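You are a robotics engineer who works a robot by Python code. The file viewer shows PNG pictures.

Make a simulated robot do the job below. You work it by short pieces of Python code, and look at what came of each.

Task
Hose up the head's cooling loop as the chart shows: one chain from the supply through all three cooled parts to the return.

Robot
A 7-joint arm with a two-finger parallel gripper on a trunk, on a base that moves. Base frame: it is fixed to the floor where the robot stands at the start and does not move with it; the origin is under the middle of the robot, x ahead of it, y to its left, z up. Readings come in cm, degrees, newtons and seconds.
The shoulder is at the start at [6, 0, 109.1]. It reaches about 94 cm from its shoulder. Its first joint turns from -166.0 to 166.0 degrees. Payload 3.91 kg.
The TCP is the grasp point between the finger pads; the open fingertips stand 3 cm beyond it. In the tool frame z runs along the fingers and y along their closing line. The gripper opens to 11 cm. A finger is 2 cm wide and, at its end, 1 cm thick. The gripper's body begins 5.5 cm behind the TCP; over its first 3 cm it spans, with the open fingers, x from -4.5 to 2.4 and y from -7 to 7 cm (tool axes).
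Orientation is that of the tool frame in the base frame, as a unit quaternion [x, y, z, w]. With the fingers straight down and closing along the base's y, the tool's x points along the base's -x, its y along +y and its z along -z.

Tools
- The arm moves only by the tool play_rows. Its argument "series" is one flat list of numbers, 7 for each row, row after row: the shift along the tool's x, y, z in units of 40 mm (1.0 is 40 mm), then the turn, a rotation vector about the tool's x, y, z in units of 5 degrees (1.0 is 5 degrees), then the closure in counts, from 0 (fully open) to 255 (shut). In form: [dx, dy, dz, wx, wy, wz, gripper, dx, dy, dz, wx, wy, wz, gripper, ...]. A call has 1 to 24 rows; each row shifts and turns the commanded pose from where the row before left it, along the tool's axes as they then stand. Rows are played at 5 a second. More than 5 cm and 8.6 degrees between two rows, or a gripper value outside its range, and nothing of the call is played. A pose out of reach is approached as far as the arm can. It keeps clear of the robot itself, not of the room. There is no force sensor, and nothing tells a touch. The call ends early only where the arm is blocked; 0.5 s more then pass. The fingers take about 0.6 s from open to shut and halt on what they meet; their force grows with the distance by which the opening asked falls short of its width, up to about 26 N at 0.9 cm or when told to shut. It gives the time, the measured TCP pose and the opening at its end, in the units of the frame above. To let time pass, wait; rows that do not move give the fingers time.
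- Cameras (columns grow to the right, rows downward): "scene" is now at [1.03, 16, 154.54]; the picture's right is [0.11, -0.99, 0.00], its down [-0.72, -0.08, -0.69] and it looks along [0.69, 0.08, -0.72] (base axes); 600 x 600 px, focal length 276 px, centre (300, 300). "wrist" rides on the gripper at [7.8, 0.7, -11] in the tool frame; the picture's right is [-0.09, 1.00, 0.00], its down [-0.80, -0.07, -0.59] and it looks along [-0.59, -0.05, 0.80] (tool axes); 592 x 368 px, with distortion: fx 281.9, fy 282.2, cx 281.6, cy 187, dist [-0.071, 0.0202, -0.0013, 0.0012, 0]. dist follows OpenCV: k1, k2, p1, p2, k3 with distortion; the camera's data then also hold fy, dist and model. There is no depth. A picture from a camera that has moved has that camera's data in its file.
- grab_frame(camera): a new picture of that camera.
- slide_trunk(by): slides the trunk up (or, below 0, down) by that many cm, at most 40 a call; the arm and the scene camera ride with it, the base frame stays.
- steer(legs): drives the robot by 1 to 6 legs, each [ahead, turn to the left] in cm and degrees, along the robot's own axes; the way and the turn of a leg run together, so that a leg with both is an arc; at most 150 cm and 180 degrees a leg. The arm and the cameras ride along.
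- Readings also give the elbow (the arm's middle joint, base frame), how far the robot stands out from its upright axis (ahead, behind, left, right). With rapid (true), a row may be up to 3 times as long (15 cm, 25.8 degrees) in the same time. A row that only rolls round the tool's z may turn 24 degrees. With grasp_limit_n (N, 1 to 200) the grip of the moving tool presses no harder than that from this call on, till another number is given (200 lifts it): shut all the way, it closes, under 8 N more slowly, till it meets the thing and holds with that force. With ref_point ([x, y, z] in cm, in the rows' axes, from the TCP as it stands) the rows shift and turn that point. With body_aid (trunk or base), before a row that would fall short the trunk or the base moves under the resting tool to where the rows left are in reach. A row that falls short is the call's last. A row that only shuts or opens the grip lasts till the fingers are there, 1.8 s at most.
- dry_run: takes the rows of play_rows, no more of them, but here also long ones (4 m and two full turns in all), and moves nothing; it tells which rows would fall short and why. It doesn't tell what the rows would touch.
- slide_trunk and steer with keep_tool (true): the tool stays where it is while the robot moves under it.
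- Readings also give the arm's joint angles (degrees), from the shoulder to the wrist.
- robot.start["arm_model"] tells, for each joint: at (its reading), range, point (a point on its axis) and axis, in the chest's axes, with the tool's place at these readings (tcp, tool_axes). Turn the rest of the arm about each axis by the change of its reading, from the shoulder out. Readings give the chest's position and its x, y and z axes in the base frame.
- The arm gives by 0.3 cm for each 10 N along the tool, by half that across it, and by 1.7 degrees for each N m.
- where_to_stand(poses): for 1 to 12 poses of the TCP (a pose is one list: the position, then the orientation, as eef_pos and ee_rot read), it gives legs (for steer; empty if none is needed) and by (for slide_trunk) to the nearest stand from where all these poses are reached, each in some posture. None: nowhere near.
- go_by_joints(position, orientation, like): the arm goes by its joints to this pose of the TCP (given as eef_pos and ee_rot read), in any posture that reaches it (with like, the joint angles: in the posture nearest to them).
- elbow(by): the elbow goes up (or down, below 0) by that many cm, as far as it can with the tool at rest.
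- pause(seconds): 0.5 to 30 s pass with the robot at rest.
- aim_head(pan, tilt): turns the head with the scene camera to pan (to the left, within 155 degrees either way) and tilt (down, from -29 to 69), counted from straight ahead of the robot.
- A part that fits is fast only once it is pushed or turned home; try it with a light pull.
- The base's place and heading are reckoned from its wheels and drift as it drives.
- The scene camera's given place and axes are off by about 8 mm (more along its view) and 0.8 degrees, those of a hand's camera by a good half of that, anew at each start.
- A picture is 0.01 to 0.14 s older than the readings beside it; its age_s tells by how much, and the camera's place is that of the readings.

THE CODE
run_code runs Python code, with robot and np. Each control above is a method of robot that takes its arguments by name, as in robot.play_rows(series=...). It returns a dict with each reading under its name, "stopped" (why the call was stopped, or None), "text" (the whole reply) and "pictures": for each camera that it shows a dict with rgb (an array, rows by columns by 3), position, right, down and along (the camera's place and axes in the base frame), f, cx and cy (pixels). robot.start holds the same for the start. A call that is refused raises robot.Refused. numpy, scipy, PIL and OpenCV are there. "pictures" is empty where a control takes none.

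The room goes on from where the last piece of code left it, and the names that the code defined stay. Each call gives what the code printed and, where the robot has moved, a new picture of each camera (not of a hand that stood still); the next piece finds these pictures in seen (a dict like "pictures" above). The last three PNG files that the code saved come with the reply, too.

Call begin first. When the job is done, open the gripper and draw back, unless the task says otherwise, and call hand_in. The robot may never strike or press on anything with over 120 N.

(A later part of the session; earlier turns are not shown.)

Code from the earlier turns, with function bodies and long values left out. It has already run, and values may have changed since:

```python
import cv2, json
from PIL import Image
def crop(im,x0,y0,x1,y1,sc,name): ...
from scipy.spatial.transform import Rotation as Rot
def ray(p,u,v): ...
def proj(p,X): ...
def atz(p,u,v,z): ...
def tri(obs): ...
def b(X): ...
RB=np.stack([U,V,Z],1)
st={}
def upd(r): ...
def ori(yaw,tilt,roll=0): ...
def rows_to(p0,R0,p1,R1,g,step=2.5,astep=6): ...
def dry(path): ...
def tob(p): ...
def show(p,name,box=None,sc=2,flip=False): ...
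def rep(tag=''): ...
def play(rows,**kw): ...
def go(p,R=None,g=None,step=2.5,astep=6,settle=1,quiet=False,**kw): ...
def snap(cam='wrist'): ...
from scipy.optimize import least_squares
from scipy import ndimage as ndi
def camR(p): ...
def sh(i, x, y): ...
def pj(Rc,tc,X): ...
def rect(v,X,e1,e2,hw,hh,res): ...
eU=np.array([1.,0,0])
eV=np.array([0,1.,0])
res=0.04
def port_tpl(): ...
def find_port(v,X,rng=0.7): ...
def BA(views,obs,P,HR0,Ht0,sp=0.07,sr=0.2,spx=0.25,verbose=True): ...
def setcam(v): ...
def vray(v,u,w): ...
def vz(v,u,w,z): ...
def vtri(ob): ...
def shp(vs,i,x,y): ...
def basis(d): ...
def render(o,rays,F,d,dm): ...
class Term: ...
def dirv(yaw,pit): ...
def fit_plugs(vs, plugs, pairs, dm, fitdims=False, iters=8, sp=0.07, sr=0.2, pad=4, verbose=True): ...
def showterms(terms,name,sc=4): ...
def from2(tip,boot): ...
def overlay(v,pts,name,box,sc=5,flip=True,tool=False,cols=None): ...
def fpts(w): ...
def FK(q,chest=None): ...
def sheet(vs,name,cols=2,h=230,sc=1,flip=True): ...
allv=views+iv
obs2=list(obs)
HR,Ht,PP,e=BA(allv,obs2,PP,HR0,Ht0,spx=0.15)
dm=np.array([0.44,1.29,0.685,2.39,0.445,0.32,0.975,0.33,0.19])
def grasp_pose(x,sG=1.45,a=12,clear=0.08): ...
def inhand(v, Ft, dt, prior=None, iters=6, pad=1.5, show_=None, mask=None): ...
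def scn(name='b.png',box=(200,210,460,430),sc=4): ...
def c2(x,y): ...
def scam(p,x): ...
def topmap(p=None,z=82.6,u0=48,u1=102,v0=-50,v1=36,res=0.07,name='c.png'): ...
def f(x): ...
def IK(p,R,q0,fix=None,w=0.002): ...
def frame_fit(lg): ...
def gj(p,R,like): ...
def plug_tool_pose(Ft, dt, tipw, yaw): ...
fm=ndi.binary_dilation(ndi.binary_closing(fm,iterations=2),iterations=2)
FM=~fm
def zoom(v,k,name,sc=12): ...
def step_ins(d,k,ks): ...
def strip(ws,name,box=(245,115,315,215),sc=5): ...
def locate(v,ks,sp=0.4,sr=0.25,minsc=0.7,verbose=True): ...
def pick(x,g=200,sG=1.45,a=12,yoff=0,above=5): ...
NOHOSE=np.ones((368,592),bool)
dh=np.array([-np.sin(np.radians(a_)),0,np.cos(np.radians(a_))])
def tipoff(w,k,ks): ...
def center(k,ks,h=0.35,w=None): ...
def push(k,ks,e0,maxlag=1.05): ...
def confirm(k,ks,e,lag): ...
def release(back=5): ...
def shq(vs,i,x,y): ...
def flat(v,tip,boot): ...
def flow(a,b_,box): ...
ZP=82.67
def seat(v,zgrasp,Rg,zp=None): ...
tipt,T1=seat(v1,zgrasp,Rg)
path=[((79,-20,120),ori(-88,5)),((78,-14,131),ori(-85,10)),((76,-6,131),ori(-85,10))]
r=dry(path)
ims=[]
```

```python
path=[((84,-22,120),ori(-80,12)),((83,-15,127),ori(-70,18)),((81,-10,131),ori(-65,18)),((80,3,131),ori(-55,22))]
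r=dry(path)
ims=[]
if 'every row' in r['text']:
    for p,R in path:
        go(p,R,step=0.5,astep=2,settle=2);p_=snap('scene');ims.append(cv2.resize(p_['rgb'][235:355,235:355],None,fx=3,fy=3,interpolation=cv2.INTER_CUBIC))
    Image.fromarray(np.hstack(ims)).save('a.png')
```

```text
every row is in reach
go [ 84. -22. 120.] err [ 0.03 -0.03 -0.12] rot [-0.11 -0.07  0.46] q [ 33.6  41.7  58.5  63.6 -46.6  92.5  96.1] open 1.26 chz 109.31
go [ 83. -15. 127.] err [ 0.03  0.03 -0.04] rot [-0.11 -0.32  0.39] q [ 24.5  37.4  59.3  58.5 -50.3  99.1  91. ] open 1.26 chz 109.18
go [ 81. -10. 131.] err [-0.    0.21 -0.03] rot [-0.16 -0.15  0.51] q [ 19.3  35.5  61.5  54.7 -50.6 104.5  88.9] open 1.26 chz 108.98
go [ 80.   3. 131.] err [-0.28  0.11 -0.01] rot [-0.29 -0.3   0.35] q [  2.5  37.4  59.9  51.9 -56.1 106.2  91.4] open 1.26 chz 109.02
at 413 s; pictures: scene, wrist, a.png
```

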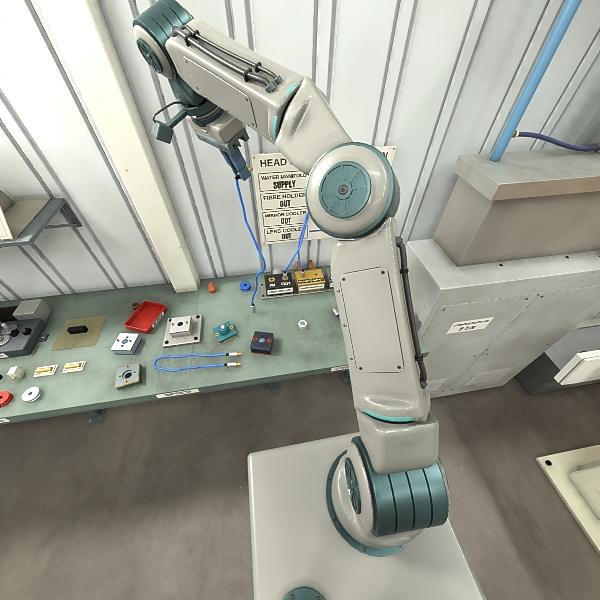

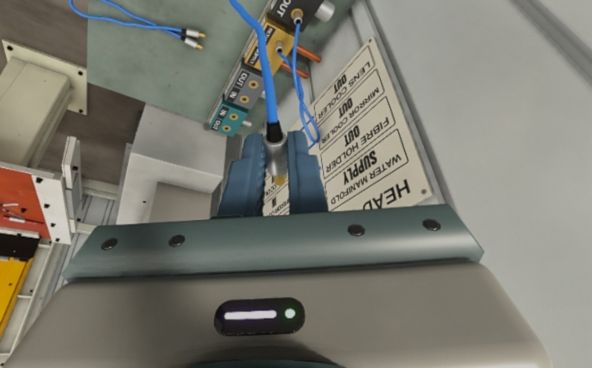

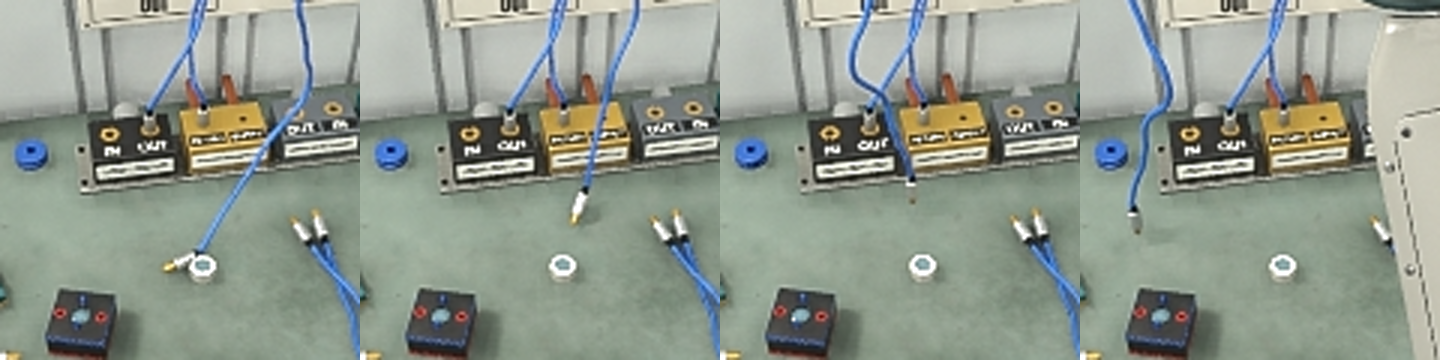

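```python
upd(robot.pause(seconds=2))
ims=[]
for p,R in [((81,-5,127),ori(-65,15)),((82,-17,119),ori(-80,8)),((82,-29,108),ori(-90,0))]:
    go(p,R,step=0.5,astep=2,settle=2);p_=snap('scene');ims.append(cv2.resize(p_['rgb'][215:365,235:395],None,fx=3,fy=3,interpolation=cv2.INTER_CUBIC))
Image.fromarray(np.hstack(ims)).save('a.png')
```

```text
go [ 81.  -5. 127.] err [-0.04  0.12 -0.02] rot [-0.02 -0.17  0.32] q [ 16.8  37.4  62.1  59.5 -48.  101.   96.4] open 1.26 chz 109.0
go [ 82. -17. 119.] err [-0.1   0.04  0.07] rot [-0.06 -0.24  0.38] q [ 34.4  40.   62.1  70.3 -42.7  90.2 102.4] open 1.26 chz 109.01
go [ 82. -29. 108.] err [ 0.21 -0.02  0.08] rot [ 0.   -0.41  0.5 ] q [ 47.7  48.1  59.2  76.1 -40.9  77.5 101.1] open 1.26 chz 109.07
at 436 s; pictures: scene, wrist, a.png
```

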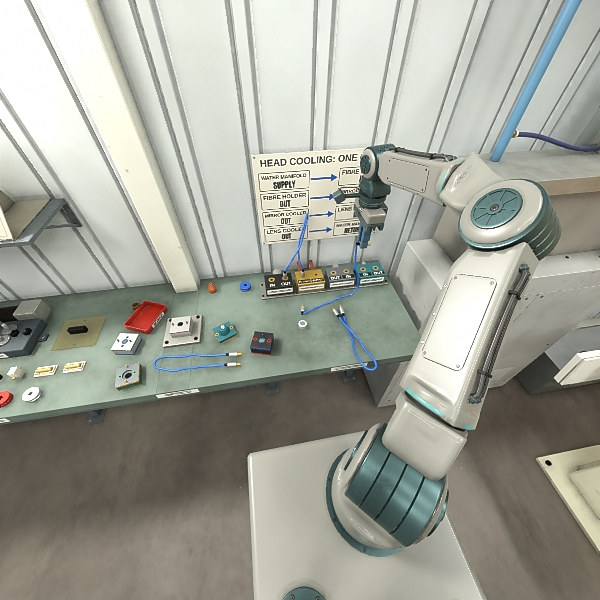

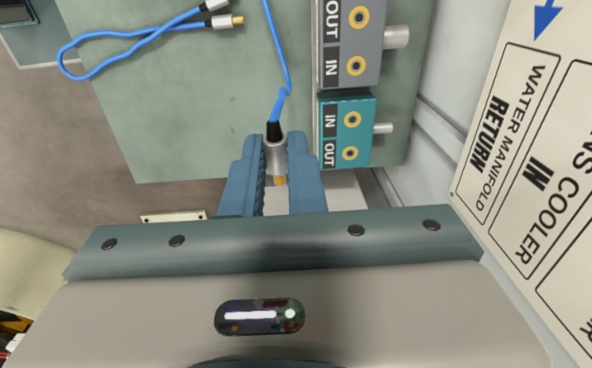

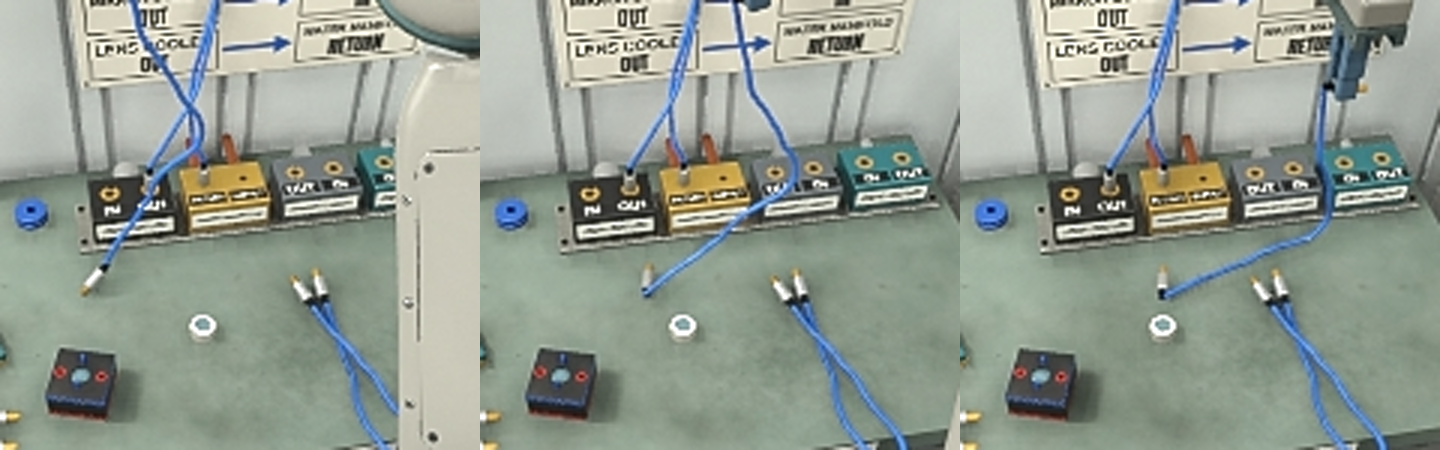

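```python
Fh=tipt-dh*dm[1];tipt=np.array([-2.66,-0.02,3.03]);Fh=tipt-dh*dm[1]
ph,Rh=plug_tool_pose(Fh,dh,PP[7]+[0,0,1.5],-177)
path=[((82,-33,101),ori(-135,-25)),((84,-37,97),ori(-170,-62)),(ph+[-1,0,1.5],Rh),(ph,Rh)]
r=dry(path)
if 'every row' in r['text']:
    ims=[]
    for p,R in path:
        go(p,R,step=0.7,astep=3,settle=2);print(RB.T@np.array(st['r']['elbow']));p_=snap('scene');ims.append(cv2.resize(p_['rgb'][215:365,275:435],None,fx=2.2,fy=2.2,interpolation=cv2.INTER_CUBIC))
    Image.fromarray(np.hstack(ims)).save('a.png')
```

```text
every row is in reach
go [ 82. -33. 101.] err [ 0.12 -0.    0.01] rot [-0.27 -0.63  0.61] q [ 62.4  52.2  58.8  88.1 -26.8  48.5 129.6] open 1.26 chz 109.04
[ 42.516 -40.044 130.64 ]
go [ 84. -37.  97.] err [0.39 0.14 0.13] rot [-0.11 -0.41  0.44] q [ 75.2  62.   59.9 107.8 -19.2  -9.8 135.6] open 1.26 chz 109.04
[ 37.223 -46.462 125.54 ]
go [ 87.54 -40.22  93.16] err [0.36 0.01 0.04] rot [-0.29 -0.37  0.39] q [ 76.   80.5  63.  101.3 -34.  -24.4 135.2] open 1.26 chz 109.03
[ 37.613 -49.896 113.88 ]
go [ 88.54 -40.22  91.66] err [ 0.48 -0.04  0.23] rot [-0.2  -0.38  0.46] q [ 74.7  82.9  63.   98.5 -35.3 -23.8 135. ] open 1.26 chz 109.03
[ 38.865 -49.648 112.11 ]
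at 448 s; pictures: scene, wrist, a.png
```

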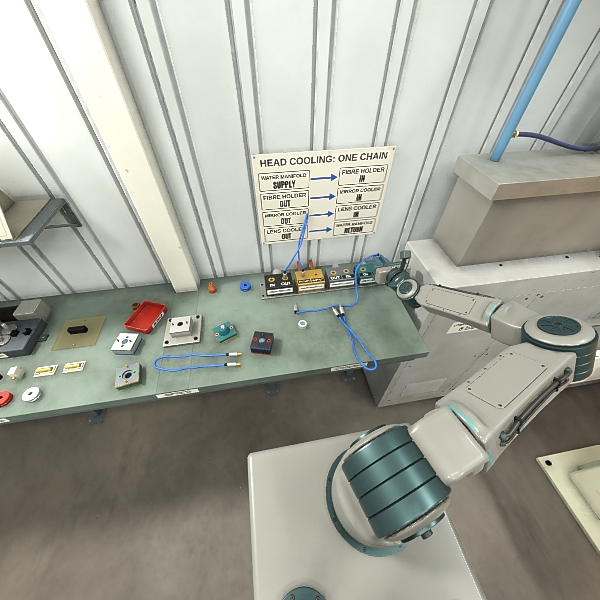

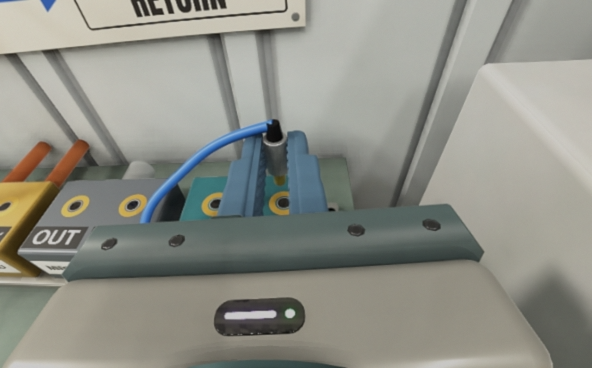

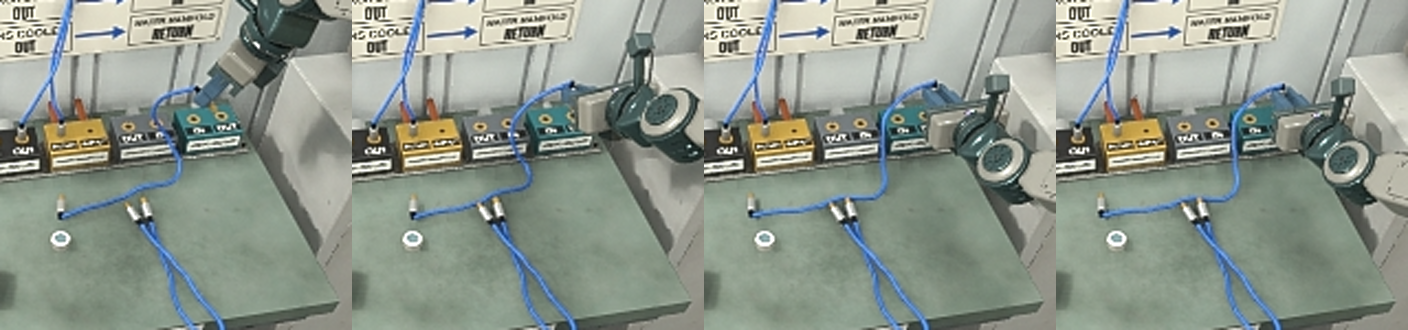

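```python
REF={}
for k in range(8):
    ps=[]
    for i,kk,uv in obs2:
        if kk==k and np.linalg.norm(allv[i]['tc']-PP[k])<27 and 25<uv[0]<565 and 22<uv[1]<200:
            v=allv[i];o,d=vray(v,*uv)
            im=rect(v,o+d*(PP[k][2]-o[2])/d[2],-eV,-eU,2.0,2.0,res).astype(np.float32);ps.append(im/im[40:60,40:60].mean()*100)
    REF[k]=np.median(ps,0).astype(np.float32)
def recam(v):pass
YY,XX=np.mgrid[0:368,0:592]
BODY=YY>(222-(XX-95)*(222-203)/(468-95)-2)
BODY&=(XX>55)&(XX<490)|(YY>262)
def occl(v,plug=True):
    g=v['rgb'].astype(int)
    m=BODY|fm|ndi.binary_dilation((g[...,2]-g[...,0]>45)&(g[...,2]-g[...,1]>25),iterations=2)
    if plug:
        for t,r_ in [(-0.1,.45),(-0.4,.47),(-0.8,.47),(-1.3,.75),(-1.8,.75),(-2.4,.75),(-3,.75)]:
            c=pj(HR,Ht,tipt+dh*t)[0];m=m|(np.hypot(XX-c[0],(YY-c[1])/.85)<r_*16+1)
    return m
def find_port2(v,k,oc):
    im=rect(v,PP[k],-eV,-eU,1.4,1.4,res).astype(np.float32)
    vm=dict(v);vm['rgb']=np.repeat((oc*255).astype(np.uint8)[...,None],3,2)
    mk=rect(vm,PP[k],-eV,-eU,1.4,1.4,res)[...,0]<30
    a=np.arange(-1.4,1.4+1e-6,res);mk&=np.hypot(*np.meshgrid(a,a))<1.4
    fr=mk.sum()/(np.pi*(1.4/res)**2)
    if fr<0.3: return None,0,fr
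    m=cv2.matchTemplate(REF[k][...,0].copy(),im[...,0].copy(),cv2.TM_CCOEFF_NORMED,mask=mk.astype(np.float32));m[~np.isfinite(m)]=0
    iy,ix=np.unravel_index(m.argmax(),m.shape)
    if ix in(0,m.shape[1]-1) or iy in (0,m.shape[0]-1): return None,0,fr
    dx=(m[iy,ix-1]-m[iy,ix+1])/2/(m[iy,ix-1]+m[iy,ix+1]-2*m[iy,ix]);dy=(m[iy-1,ix]-m[iy+1,ix])/2/(m[iy-1,ix]+m[iy+1,ix]-2*m[iy,ix])
    c=(m.shape[0]-1)/2
    return pj(v['Rc'],v['tc'],PP[k]+eV*(ix+dx-c)*res+eU*(iy+dy-c)*res)[0],m.max(),fr
def locate(v,ks,sp=0.3,sr=0.3,minsc=0.8,verbose=True,plug=True):
    x0=np.r_[(v['tp']-v['cp'])*0.8,0,0,0];x=x0.copy();oc=occl(v,plug)
    def cam(x):
        Rt=Rot.from_rotvec(np.radians(x[3:])).as_matrix()@v['cR'];pt=v['cp']+x[:3];return Rt,pt
    for it in range(2):
        Rt,pt=cam(x);v['Rc']=Rt@HR;v['tc']=pt+Rt@Ht;ob=[]
        for k in ks:
            uv,sc,fr=find_port2(v,k,oc)
            if uv is not None and sc>minsc: ob.append((k,uv,sc,fr))
        def f(x):
            Rt,pt=cam(x);return np.r_[np.concatenate([(pj(Rt@HR,pt+Rt@Ht,PP[k])[0]-uv)*fr for k,uv,sc,fr in ob])/0.15,(x-x0)[:3]/sp,x[3:]/sr]
        s_=least_squares(f,x,loss='soft_l1',f_scale=2);x=s_.x
    Rt,pt=cam(x);v['Rc']=Rt@HR;v['tc']=pt+Rt@Ht;v['Rt']=Rt;v['pt']=pt;v['ob']=ob
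    if verbose: print('loc',[(k,round(float(sc),2),round(float(fr),2)) for k,_,sc,fr in ob],'dev',x,'res px %.2f'%(np.abs(s_.fun[:2*len(ob)]).max()*.15))
    return Rt,pt
Image.fromarray(np.clip(np.hstack([REF[k] for k in range(8)]),0,255).astype(np.uint8)).save('c.png')
w1=setcam(snap());ks=[3,4,5,6,7]
Rt,pt=locate(w1,ks);print(pt+Rt@tipt-PP[7])
F_,d_,T=inhand(w1,Fh,dh,pad=2.5,mask=FM&NOHOSE,prior=[1,1,.02,.3,.02])
w2,e=center(7,ks,h=0.45,w=w1);locate(w2,ks)
zoom(w2,7,'b.png',8)
```

```text
loc [(3, 0.97, 0.65), (4, 0.99, 1.0), (5, 0.99, 0.86), (6, 0.99, 0.48), (7, 0.96, 0.52)] dev [ 0.359  0.129  0.14  -0.253  0.004  0.206] res px 0.08
[0.358 0.123 1.64 ]
inhand F [-1.382 -0.04   2.751] tip [-2.643 -0.057  3.022] a 77.85 side -0.75 sd [0.015 0.013 0.019 0.005 0.005] rms 10.7
centre [0.052 0.007 0.413]
loc [(4, 0.99, 1.0), (5, 0.99, 0.99), (6, 0.99, 0.83), (7, 0.95, 0.41)] dev [ 0.41   0.139  0.103 -0.256 -0.004  0.131] res px 0.13
at 449 s; pictures: scene, wrist, c.png, b.png
```

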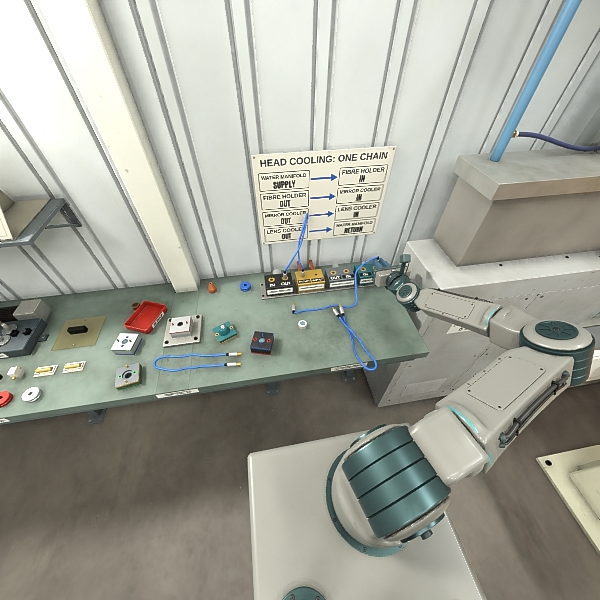

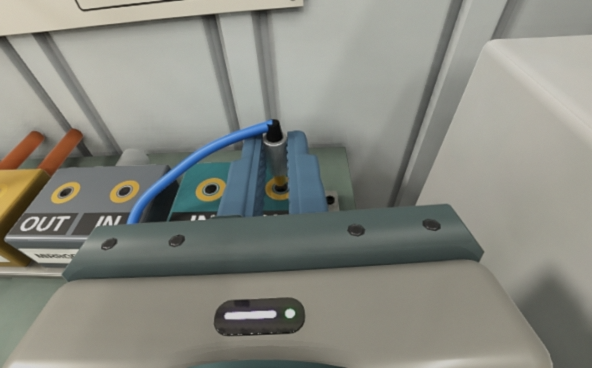

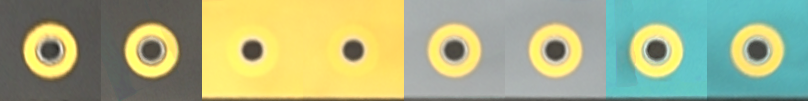

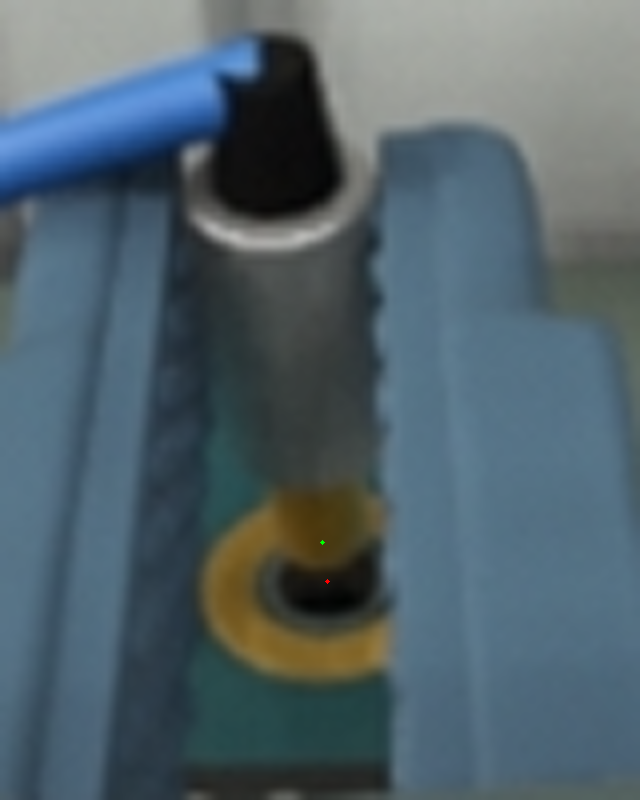

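```python
ks=[3,4,5,6]
ws,e,lag=push(7,ks,e);strip(ws[-5:],'a.png',sc=4)
if e[2]<-1.15:
    ok,ws=confirm(7,ks,e,lag);strip(ws,'b.png',sc=4)
```

```text
tip [ 0.057  0.038 -0.335] cmdz -0.35 lag -0.09 1.26
tip [ 0.06   0.047 -0.501] cmdz -0.60 lag -0.00 1.26
tip [ 0.062  0.042 -0.727] cmdz -0.85 lag 0.02 1.26
tip [ 0.059  0.042 -0.796] cmdz -1.10 lag 0.20 1.26
tip [ 0.089  0.058 -0.922] cmdz -1.35 lag 0.33 1.26
tip [ 0.067  0.051 -0.993] cmdz -1.60 lag 0.51 1.26
tip [ 0.04   0.043 -1.301] cmdz -1.85 lag 0.45 1.26
tip [ 0.038  0.042 -1.377] cmdz -1.97
tip [ 0.021  0.029 -1.342] cmdz -1.40
tip [ 0.035  0.032 -1.335] cmdz -1.10
tip [ 0.02   0.024 -1.326] cmdz -1.38
HOLDS
at 458 s; pictures: scene, wrist, a.png, b.png
```

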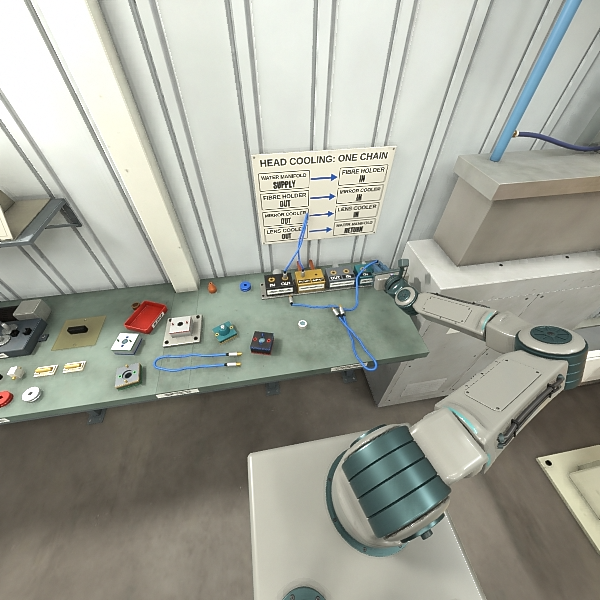

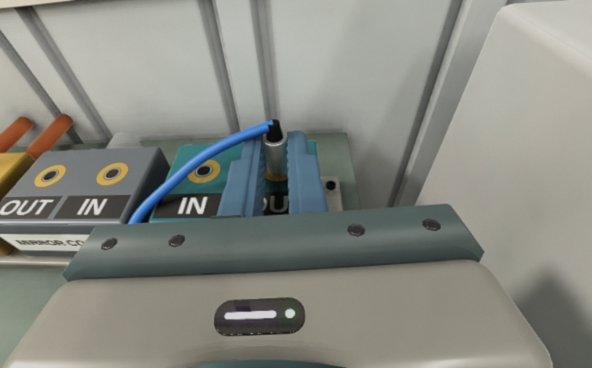

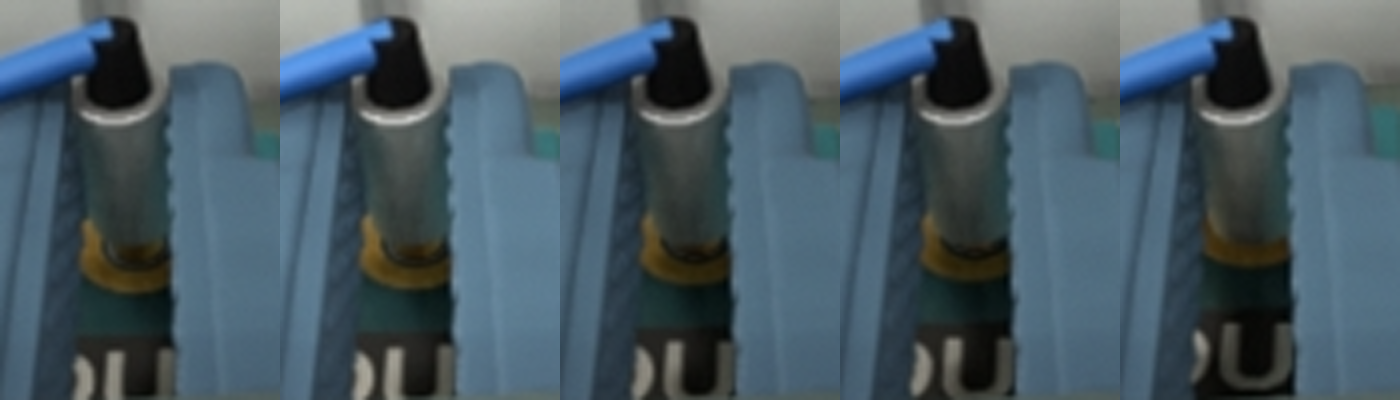

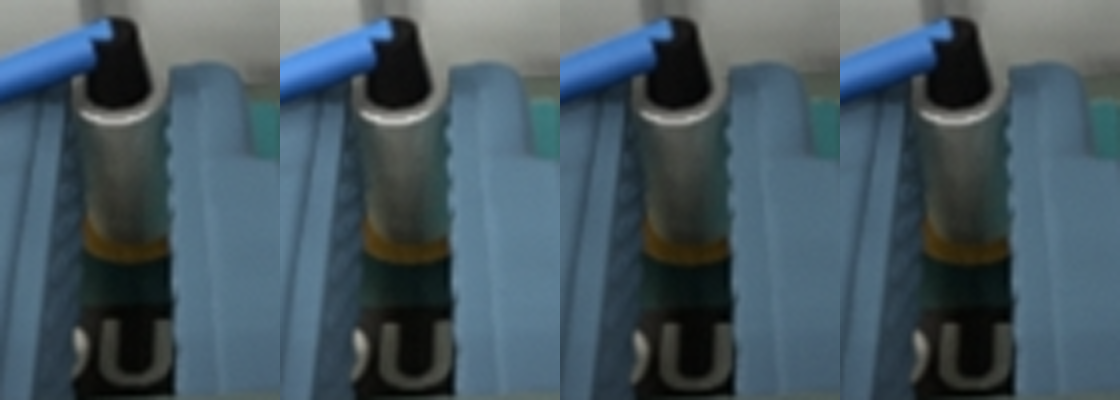

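```python
release(5)
for p,R in [((81,-39,97),ori(-172,-65)),((79,-33,101),ori(-135,-25)),((78,-22,101),ori(-70,0)),((78,-11,97),ori(-20,5))]: go(p,R,step=1.5,astep=5)
gv=[setcam(snap())]
go((80,-9,92),ori(5,12),step=1.5,settle=2);gv.append(setcam(snap()))
sheet(gv,'a.png',sc=1.5,cols=1)
p=scn(box=(240,190,440,380),sc=4)
```

```text
go [ 81. -39.  97.] err [ 0.46 -0.21  0.19] rot [ 0.04 -0.49  0.56] q [ 81.7  63.2  61.9 111.9 -26.1 -12.8 139.4] open 2.67 chz 108.68
go [ 79. -33. 101.] err [0.29 0.05 0.24] rot [-0.27 -0.5   0.47] q [ 67.3  50.1  61.7  94.1 -27.6  47.2 130.7] open 2.67 chz 108.68
go [ 78. -22. 101.] err [ 0.12 -0.    0.19] rot [-0.01 -0.32  0.73] q [ 50.1  49.3  64.3  94.4 -47.7  67.6  96. ] open 2.67 chz 108.86
go [ 78. -11.  97.] err [ 0.2  -0.15  0.13] rot [-0.12 -0.5   0.96] q [ 41.4  54.8  68.8 101.3 -61.9  64.1  68.1] open 2.67 chz 108.86
go [80. -9. 92.] err [ 0.02 -0.36  0.07] rot [ 0.06 -0.56  0.95] q [ 40.3  60.8  67.4 103.9 -74.9  55.5  51.8] open 2.67 chz 108.87
at 473 s; pictures: scene, wrist, a.png, b.png
```

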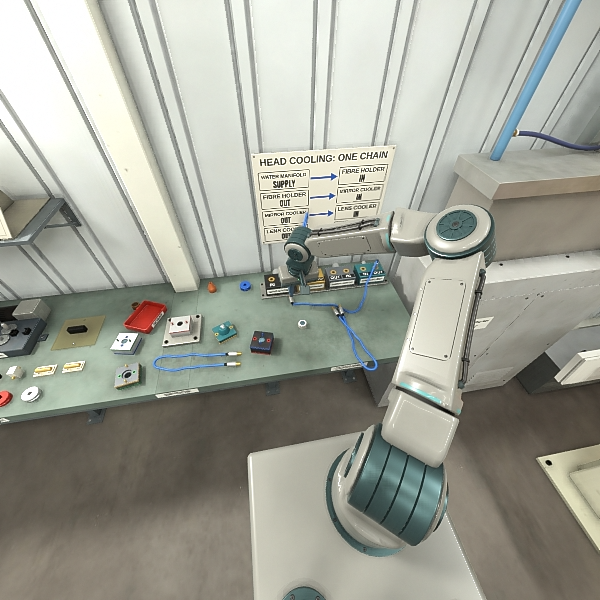

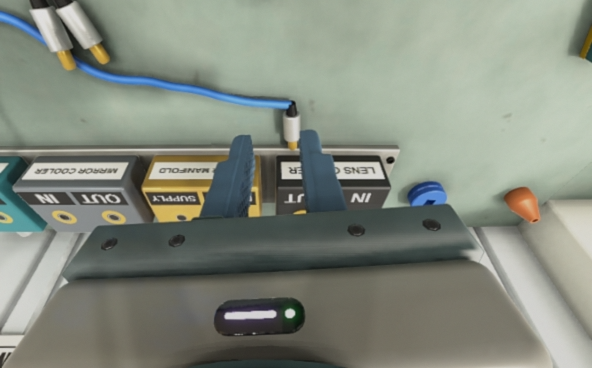

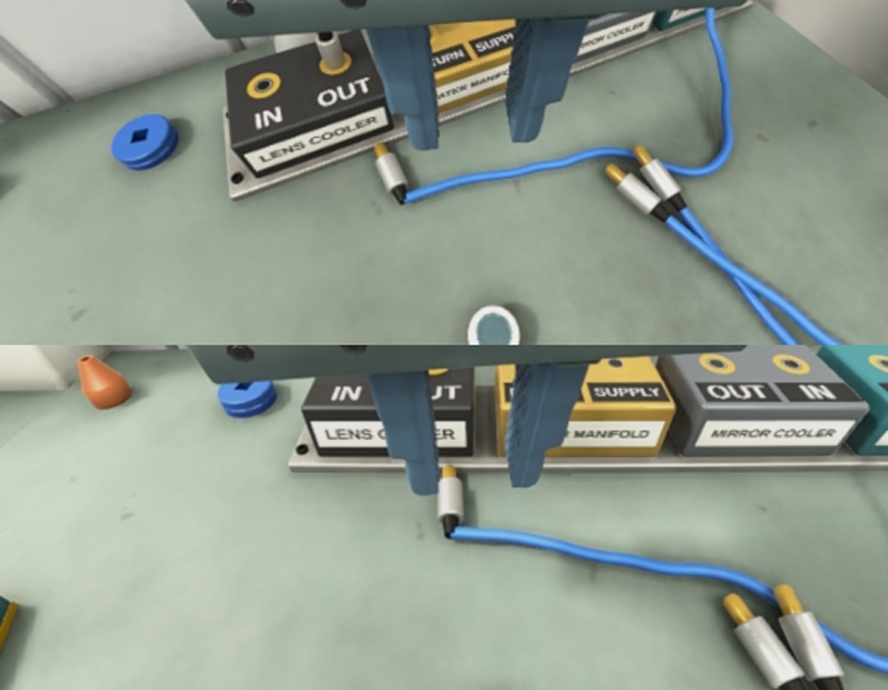

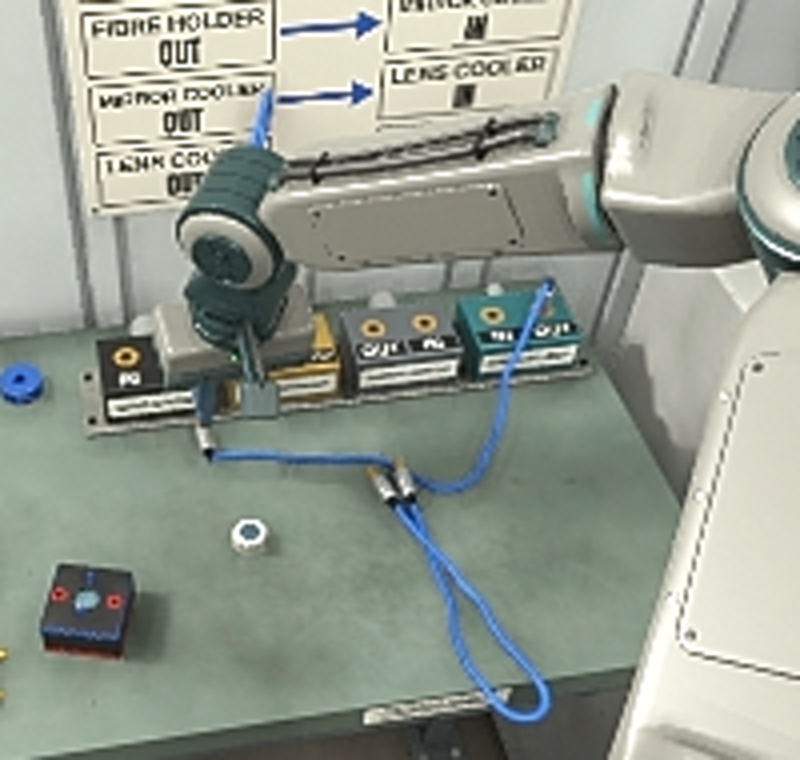

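```python
print(st['r']['robot x, y, heading'],st['r']['chest position'],st['r']['chest axes'])
for g_ in gv: locate(g_,[0,3,4,5,6],plug=False,sr=0.6)
def flat(v,tip,boot): return from2(vz(v,*tip,ZP),vz(v,*boot,ZP))
setcam(gv[0]);setcam(gv[1])
NH=True
class Term2(Term):
    def __init__(s,v,F,d,dm,pad=4,extra=None):
        g=v['rgb'].astype(int)
        ex=~ndi.binary_dilation((g[...,2]-g[...,0]>25)&(g[...,2]-g[...,1]>8),iterations=2)
        uv=pj(v['Rc'],v['tc'],np.array([F-d*(dm[3]+dm[6]-0.25),F-d*(dm[3]+dm[6]-1.25)]));n=uv[1]-uv[0];n/=np.linalg.norm(n)
        ex&=((XX-uv[0,0])*n[0]+(YY-uv[0,1])*n[1])>0
        if extra is not None: ex&=extra
        Term0.__init__(s,v,F,d,dm,pad,ex)
Term0=Term;Term=Term2
ini=flat(gv[1],(292.5,147),(294,103));print(ini)
x5,dv,_,terms=fit_plugs(gv,[ini],[(0,0),(1,0)],dm,iters=7,pad=2.5)
showterms(terms,'a.png',5)
```

```text
[22.79, -5.45, 23.3] [22.98, -5.91, 108.87] [[0.918, 0.3966, -0.0001], [-0.3966, 0.918, 0.0003], [0.0002, -0.0002, 1.0]]
loc [(0, 0.99, 1.0)] dev [0.097 0.141 0.099 0.167 0.05  0.261] res px 0.00
loc [(3, 0.99, 0.36), (4, 0.99, 0.61), (5, 0.98, 0.79), (6, 0.98, 0.48)] dev [ 0.169 -0.213  0.097  0.091 -0.085  0.651] res px 0.08
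[np.float64(85.03106635047736), np.float64(-7.512197225628056), np.float64(82.67), np.float64(0.32870575576104494), np.float64(0.0)]
plugs
 [[84.978 -7.672 82.624  3.385  0.597]] 
sd [0.085 0.06  0.099 0.3   0.548] 
dev [[ 0.017  0.064  0.003  0.133 -0.026 -0.011]
 [-0.017 -0.064 -0.003 -0.087  0.013  0.024]] 
rms [np.float64(7.2), np.float64(8.0)]
at 473 s; pictures: a.png
```

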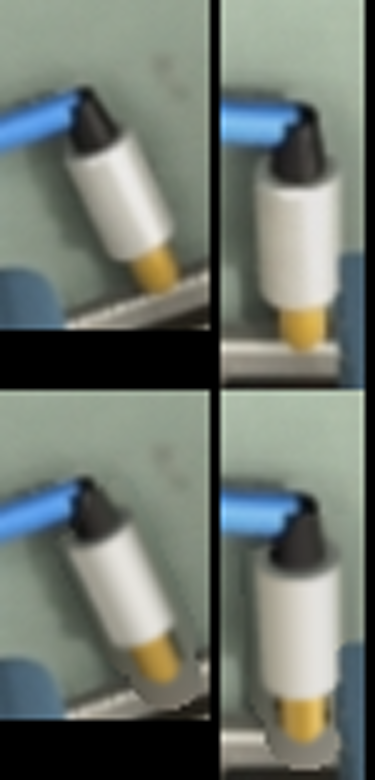

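```python
def refit_flat(v,x,pad=2.5):
    # plug flat at known height: fit u,v,yaw in one view
    x=np.array(x,float);x[2]=ZP;x[4]=0
    for it in range(6):
        T=Term(v,x[:3],dirv(x[3],0),dm,pad=pad+(2 if it<2 else 0),extra=v.get('mask'))
        f=lambda y,keep=False:T.res((np.array([y[0],y[1],ZP])-v['tc'])@v['Rc'],dirv(y[2],0)@v['Rc'],dm,keep)
        y=x[[0,1,3]];wn=f(y,True)
        if it>1:T.w=wn
        r0=f(y);J=np.array([(f(y+h)-f(y-h))/2/h.sum() for h in np.diag([.03,.03,.8])]).T
        y=y-np.linalg.solve(J.T@J+1e-3*np.eye(3),J.T@r0);x[[0,1,3]]=y
    f(y,True);print('flat fit',x,'rms %.1f'%T.rms);return x,T
def pick(x,g=199,dz=0,yoff=0,above=5):
    x=np.array(x,float);x[2]=ZP;x[4]=0
    p,R,zg=grasp_pose(x)
    go(p+[0,0,above],R,g=g,step=1.5,quiet=True)
    go(p+[0,0,1.6],R,step=1,settle=2,quiet=True)
    v=setcam(snap());x2,T=refit_flat(v,x)
    assert np.linalg.norm(x2[:2]-x[:2])<0.6 and abs(x2[3]-x[3])<8
    p,R,zg=grasp_pose(x2);p=p+R[:,1]*yoff+[0,0,dz]
    go(p+[0,0,1.2],R,step=.5,quiet=True);go(p,R,step=.4,settle=2)
    v0=setcam(snap());x3,T3=refit_flat(v0,x2);print('in tool',R.T@(x3[:3]-p))
    return x3,[T,T3]
x5f,Ts=pick(x5[0],dz=-0.05)
go(st['cp'],g=255,settle=3);zgrasp=st['cp'][2]+0.08;Rg=st['cR'].copy()
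v1=setcam(snap());tipt,T1=seat(v1,zgrasp,Rg)
go(st['cp']+[-1,0,4],step=.7,settle=2)
v2=setcam(snap());tp_,T2=seat(v2,zgrasp,Rg);showterms(Ts+[T1,T2],'a.png',5)
```

```text
flat fit [84.918 -7.669 82.67   3.837  0.   ] rms 8.6
go [82.96 -7.8  85.04] err [ 0.14 -0.07  0.08] rot [ 0.01 -0.29  0.68] q [ 33.4  68.4  60.7  96.5 -80.4  52.5  54.4] open 2.4 chz 109.09
flat fit [84.845 -7.719 82.67   4.11   0.   ] rms 10.5
in tool [-1.354 -0.045  2.713]
go [82.96 -7.8  85.04] err [ 0.15 -0.06  0.07] rot [ 0.01 -0.29  0.68] q [ 33.3  68.4  60.7  96.5 -80.4  52.5  54.4] open 1.27 chz 109.09
inhand F [-1.483 -0.029  2.869] tip [-2.749 -0.024  3.118] a 78.87 side 0.25 sd [0.039 0.014 0.055 0.007 0.008] rms 12.4
tip by geometry [-2.726 -0.022  3.087]
go [81.96 -7.8  89.04] err [ 0.22 -0.12  0.16] rot [ 0.01 -0.29  0.68] q [ 35.6  63.9  63.7  99.2 -76.5  54.5  53.4] open 1.27 chz 108.83
inhand F [-1.459 -0.013  2.851] tip [-2.716 -0.014  3.138] a 77.13 side -0.04 sd [0.034 0.011 0.05  0.005 0.007] rms 14.5
tip by geometry [-2.672 -0.01   3.075]
at 480 s; pictures: scene, wrist, a.png
```

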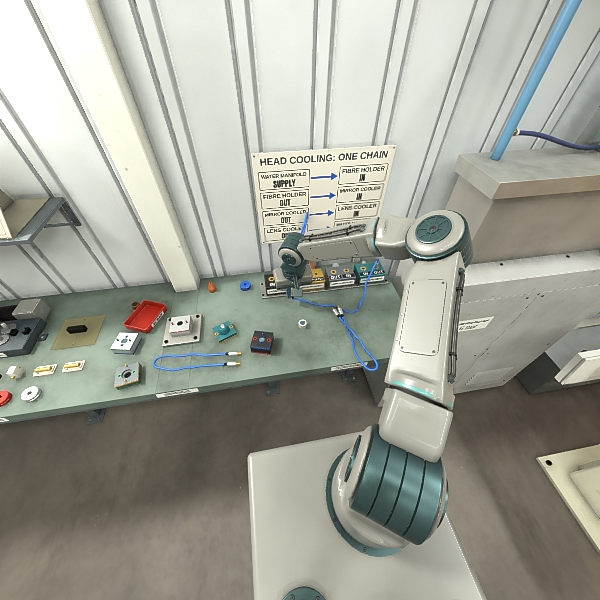

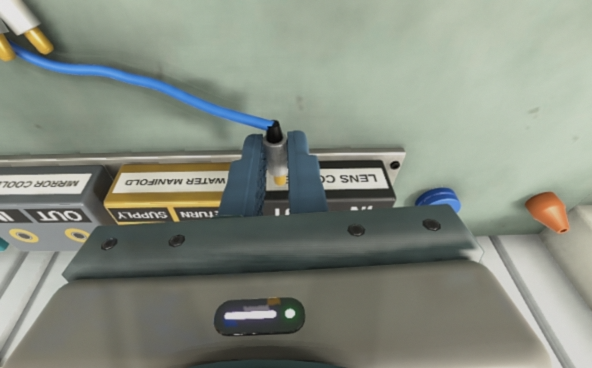

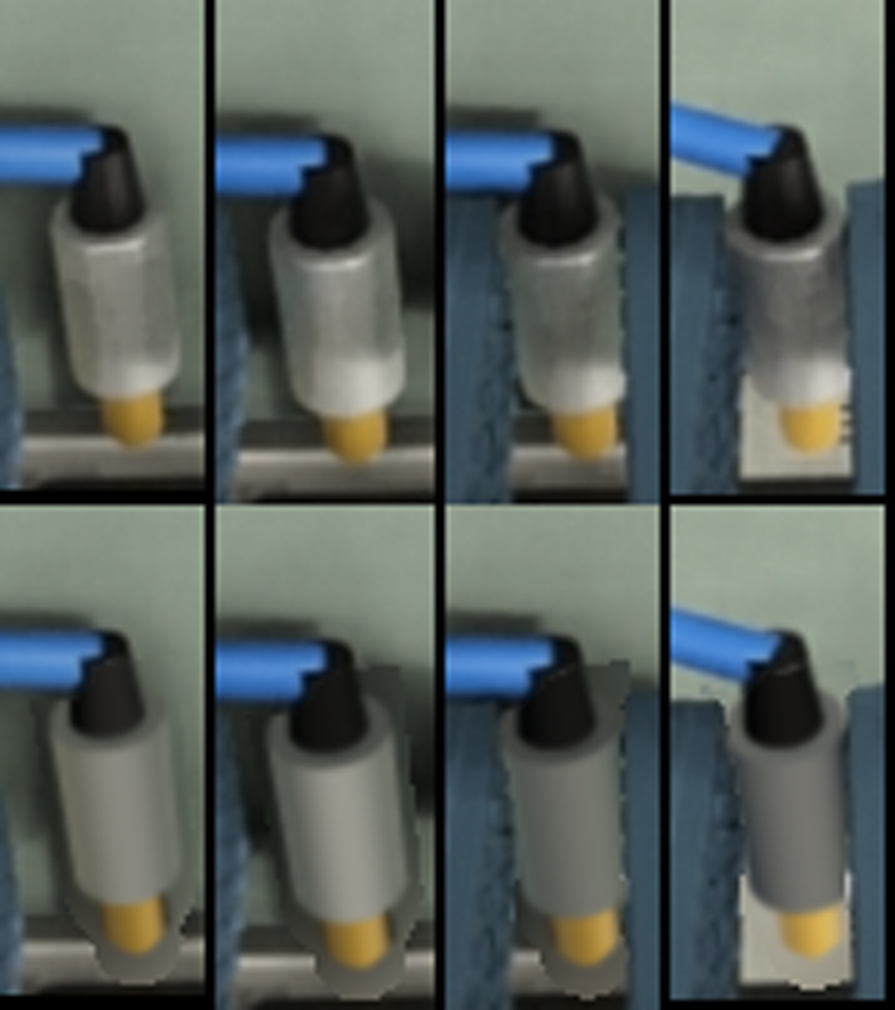

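```python
tipt=np.array([-2.70,-0.02,3.08]);Fh=tipt-dh*dm[1]
path=[((82,-9,96),ori(5,10)),((81,-14,106),ori(30,0)),((79,-19,112),ori(100,-15)),((81,-23,114),ori(150,-50))]
r=dry(path)
if 'every row' in r['text']:
    ims=[]
    for p,R in path:
        go(p,R,step=0.8,astep=4,settle=2);p_=snap('scene');ims.append(cv2.resize(p_['rgb'][200:365,275:435],None,fx=2.2,fy=2.2,interpolation=cv2.INTER_CUBIC))
    Image.fromarray(np.hstack(ims)).save('a.png')
```

```text
every row is in reach
go [82. -9. 96.] err [0.22 0.06 0.1 ] rot [-0.26 -0.82  0.5 ] q [ 38.5  59.8  69.9  96.8 -68.8  61.7  46. ] open 1.27 chz 108.88
go [ 81. -14. 106.] err [ 0.07 -0.13  0.2 ] rot [ 0.04 -0.69  0.63] q [ 43.1  58.1  79.7  85.6 -57.6  83.2   7.9] open 1.27 chz 109.04
go [ 79. -19. 112.] err [-0.01 -0.06  0.13] rot [-0.24 -0.46  0.81] q [ 47.2  56.   88.2  88.3 -69.5  96.9 -60.3] open 1.27 chz 108.86
go [ 81. -23. 114.] err [0.17 0.01 0.1 ] rot [-0.48 -0.79  0.53] q [  63.6   51.5   92.5  114.2 -105.9   72.1  -87.8] open 1.27 chz 108.87
at 494 s; pictures: scene, wrist, a.png
```

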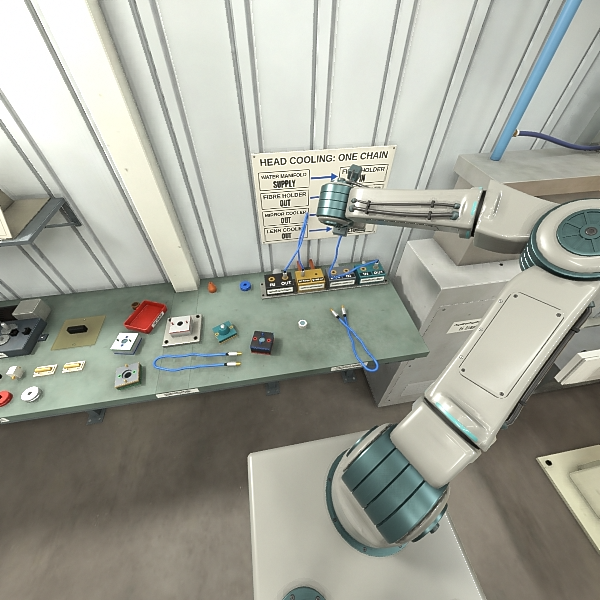

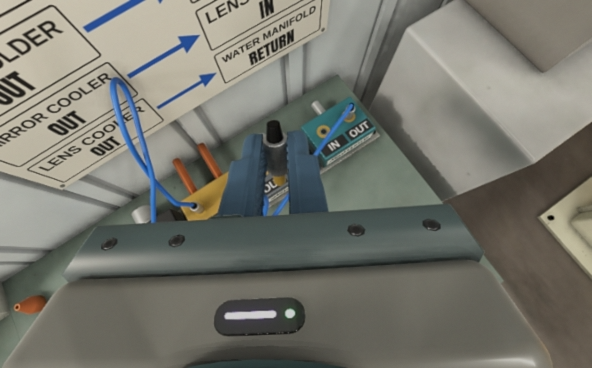

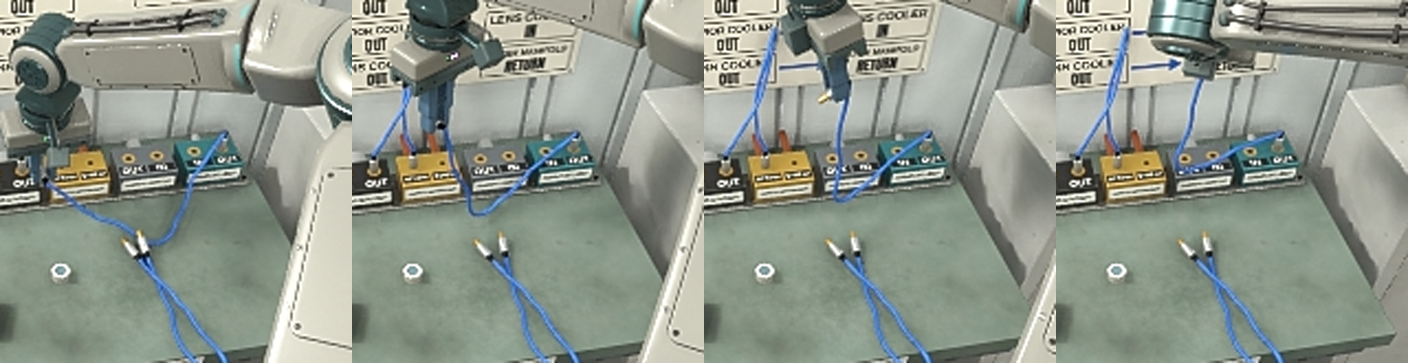

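```python
w=setcam(snap())
X,e_=vtri([(w1,295,17),(w,323,29)]);print('chart screw',X,e_)
X,e_=vtri([(w1,483,65),(w,411,27)]);print('cabinet corner',X,e_)
print(RB.T@np.array(st['r']['elbow']))
show(w,'a.png',(200,20,592,240),3)
```

```text
chart screw [100.02  -41.222  95.585] [array([ 0.1, -0.1]), array([-0.1,  0.1])]
cabinet corner [ 93.745 -51.447  94.812] [array([ 6.1, -2.8]), array([-1.9,  1.4])]
[ 41.46  -38.651 132.68 ]
at 494 s; pictures: a.png
```

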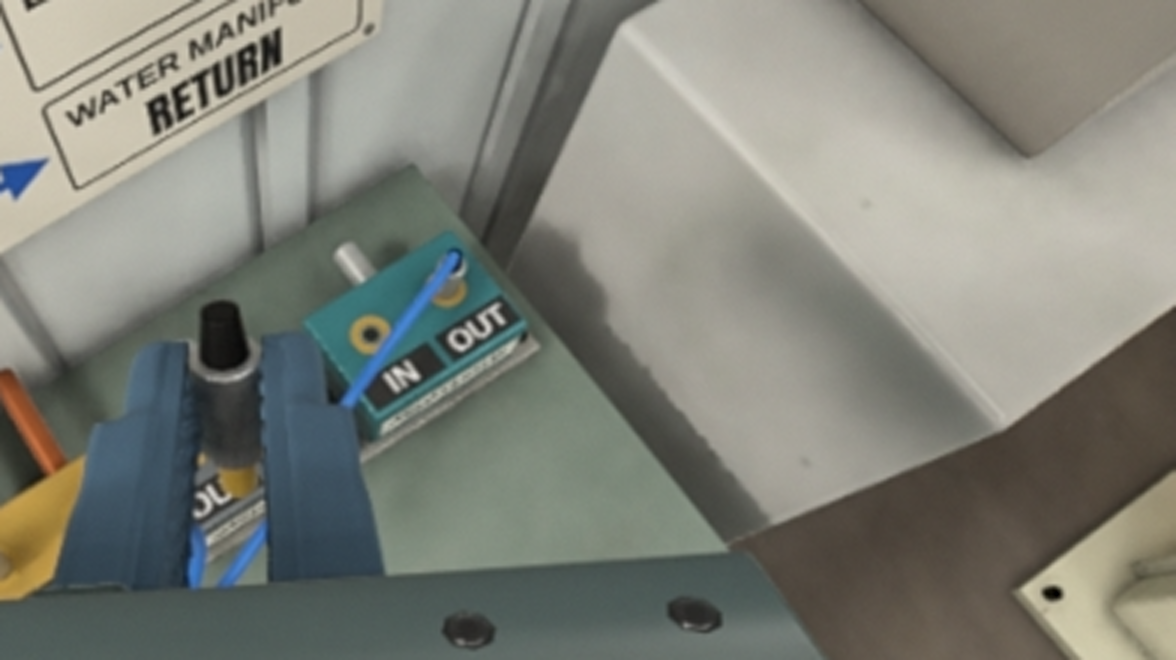

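```python
path=[((86,-32,125),ori(150,-55)),((91,-43,126),ori(148,-55)),((92,-42,119),ori(148,-58)),((92,-37,111),ori(150,-62))]
r=dry(path)
if 'every row' in r['text']:
    ims=[];wv=[]
    for p,R in path:
        go(p,R,step=0.7,astep=4,settle=4);p_=snap('scene');ims.append(cv2.resize(p_['rgb'][160:325,285:445],None,fx=2.2,fy=2.2,interpolation=cv2.INTER_CUBIC));wv.append(snap())
    Image.fromarray(np.hstack(ims)).save('a.png');sheet(wv,'b.png',flip=False)
```

```text
every row is in reach
go [ 86. -32. 125.] err [-0.12  0.11  0.21] rot [-0.33 -0.44  0.63] q [  67.3   50.6   96.5   95.  -101.3   67.4 -109.1] open 1.27 chz 108.92
go [ 91. -43. 126.] err [0.18 0.29 0.29] rot [-0.1  -0.5   0.68] q [  63.2   56.5   92.    75.1 -100.7   62.9 -125.4] open 1.27 chz 108.92
go [ 92. -42. 119.] err [0.16 0.11 0.45] rot [-0.37 -0.63  0.72] q [  63.8   60.1   87.5   83.9 -111.8   58.6 -113.2] open 1.27 chz 108.91
go [ 92. -37. 111.] err [0.38 0.11 0.14] rot [-0.29 -0.28  0.5 ] q [  62.    64.9   82.6   95.5 -128.6   59.4  -96. ] open 1.27 chz 109.05
at 510 s; pictures: scene, wrist, a.png, b.png
```

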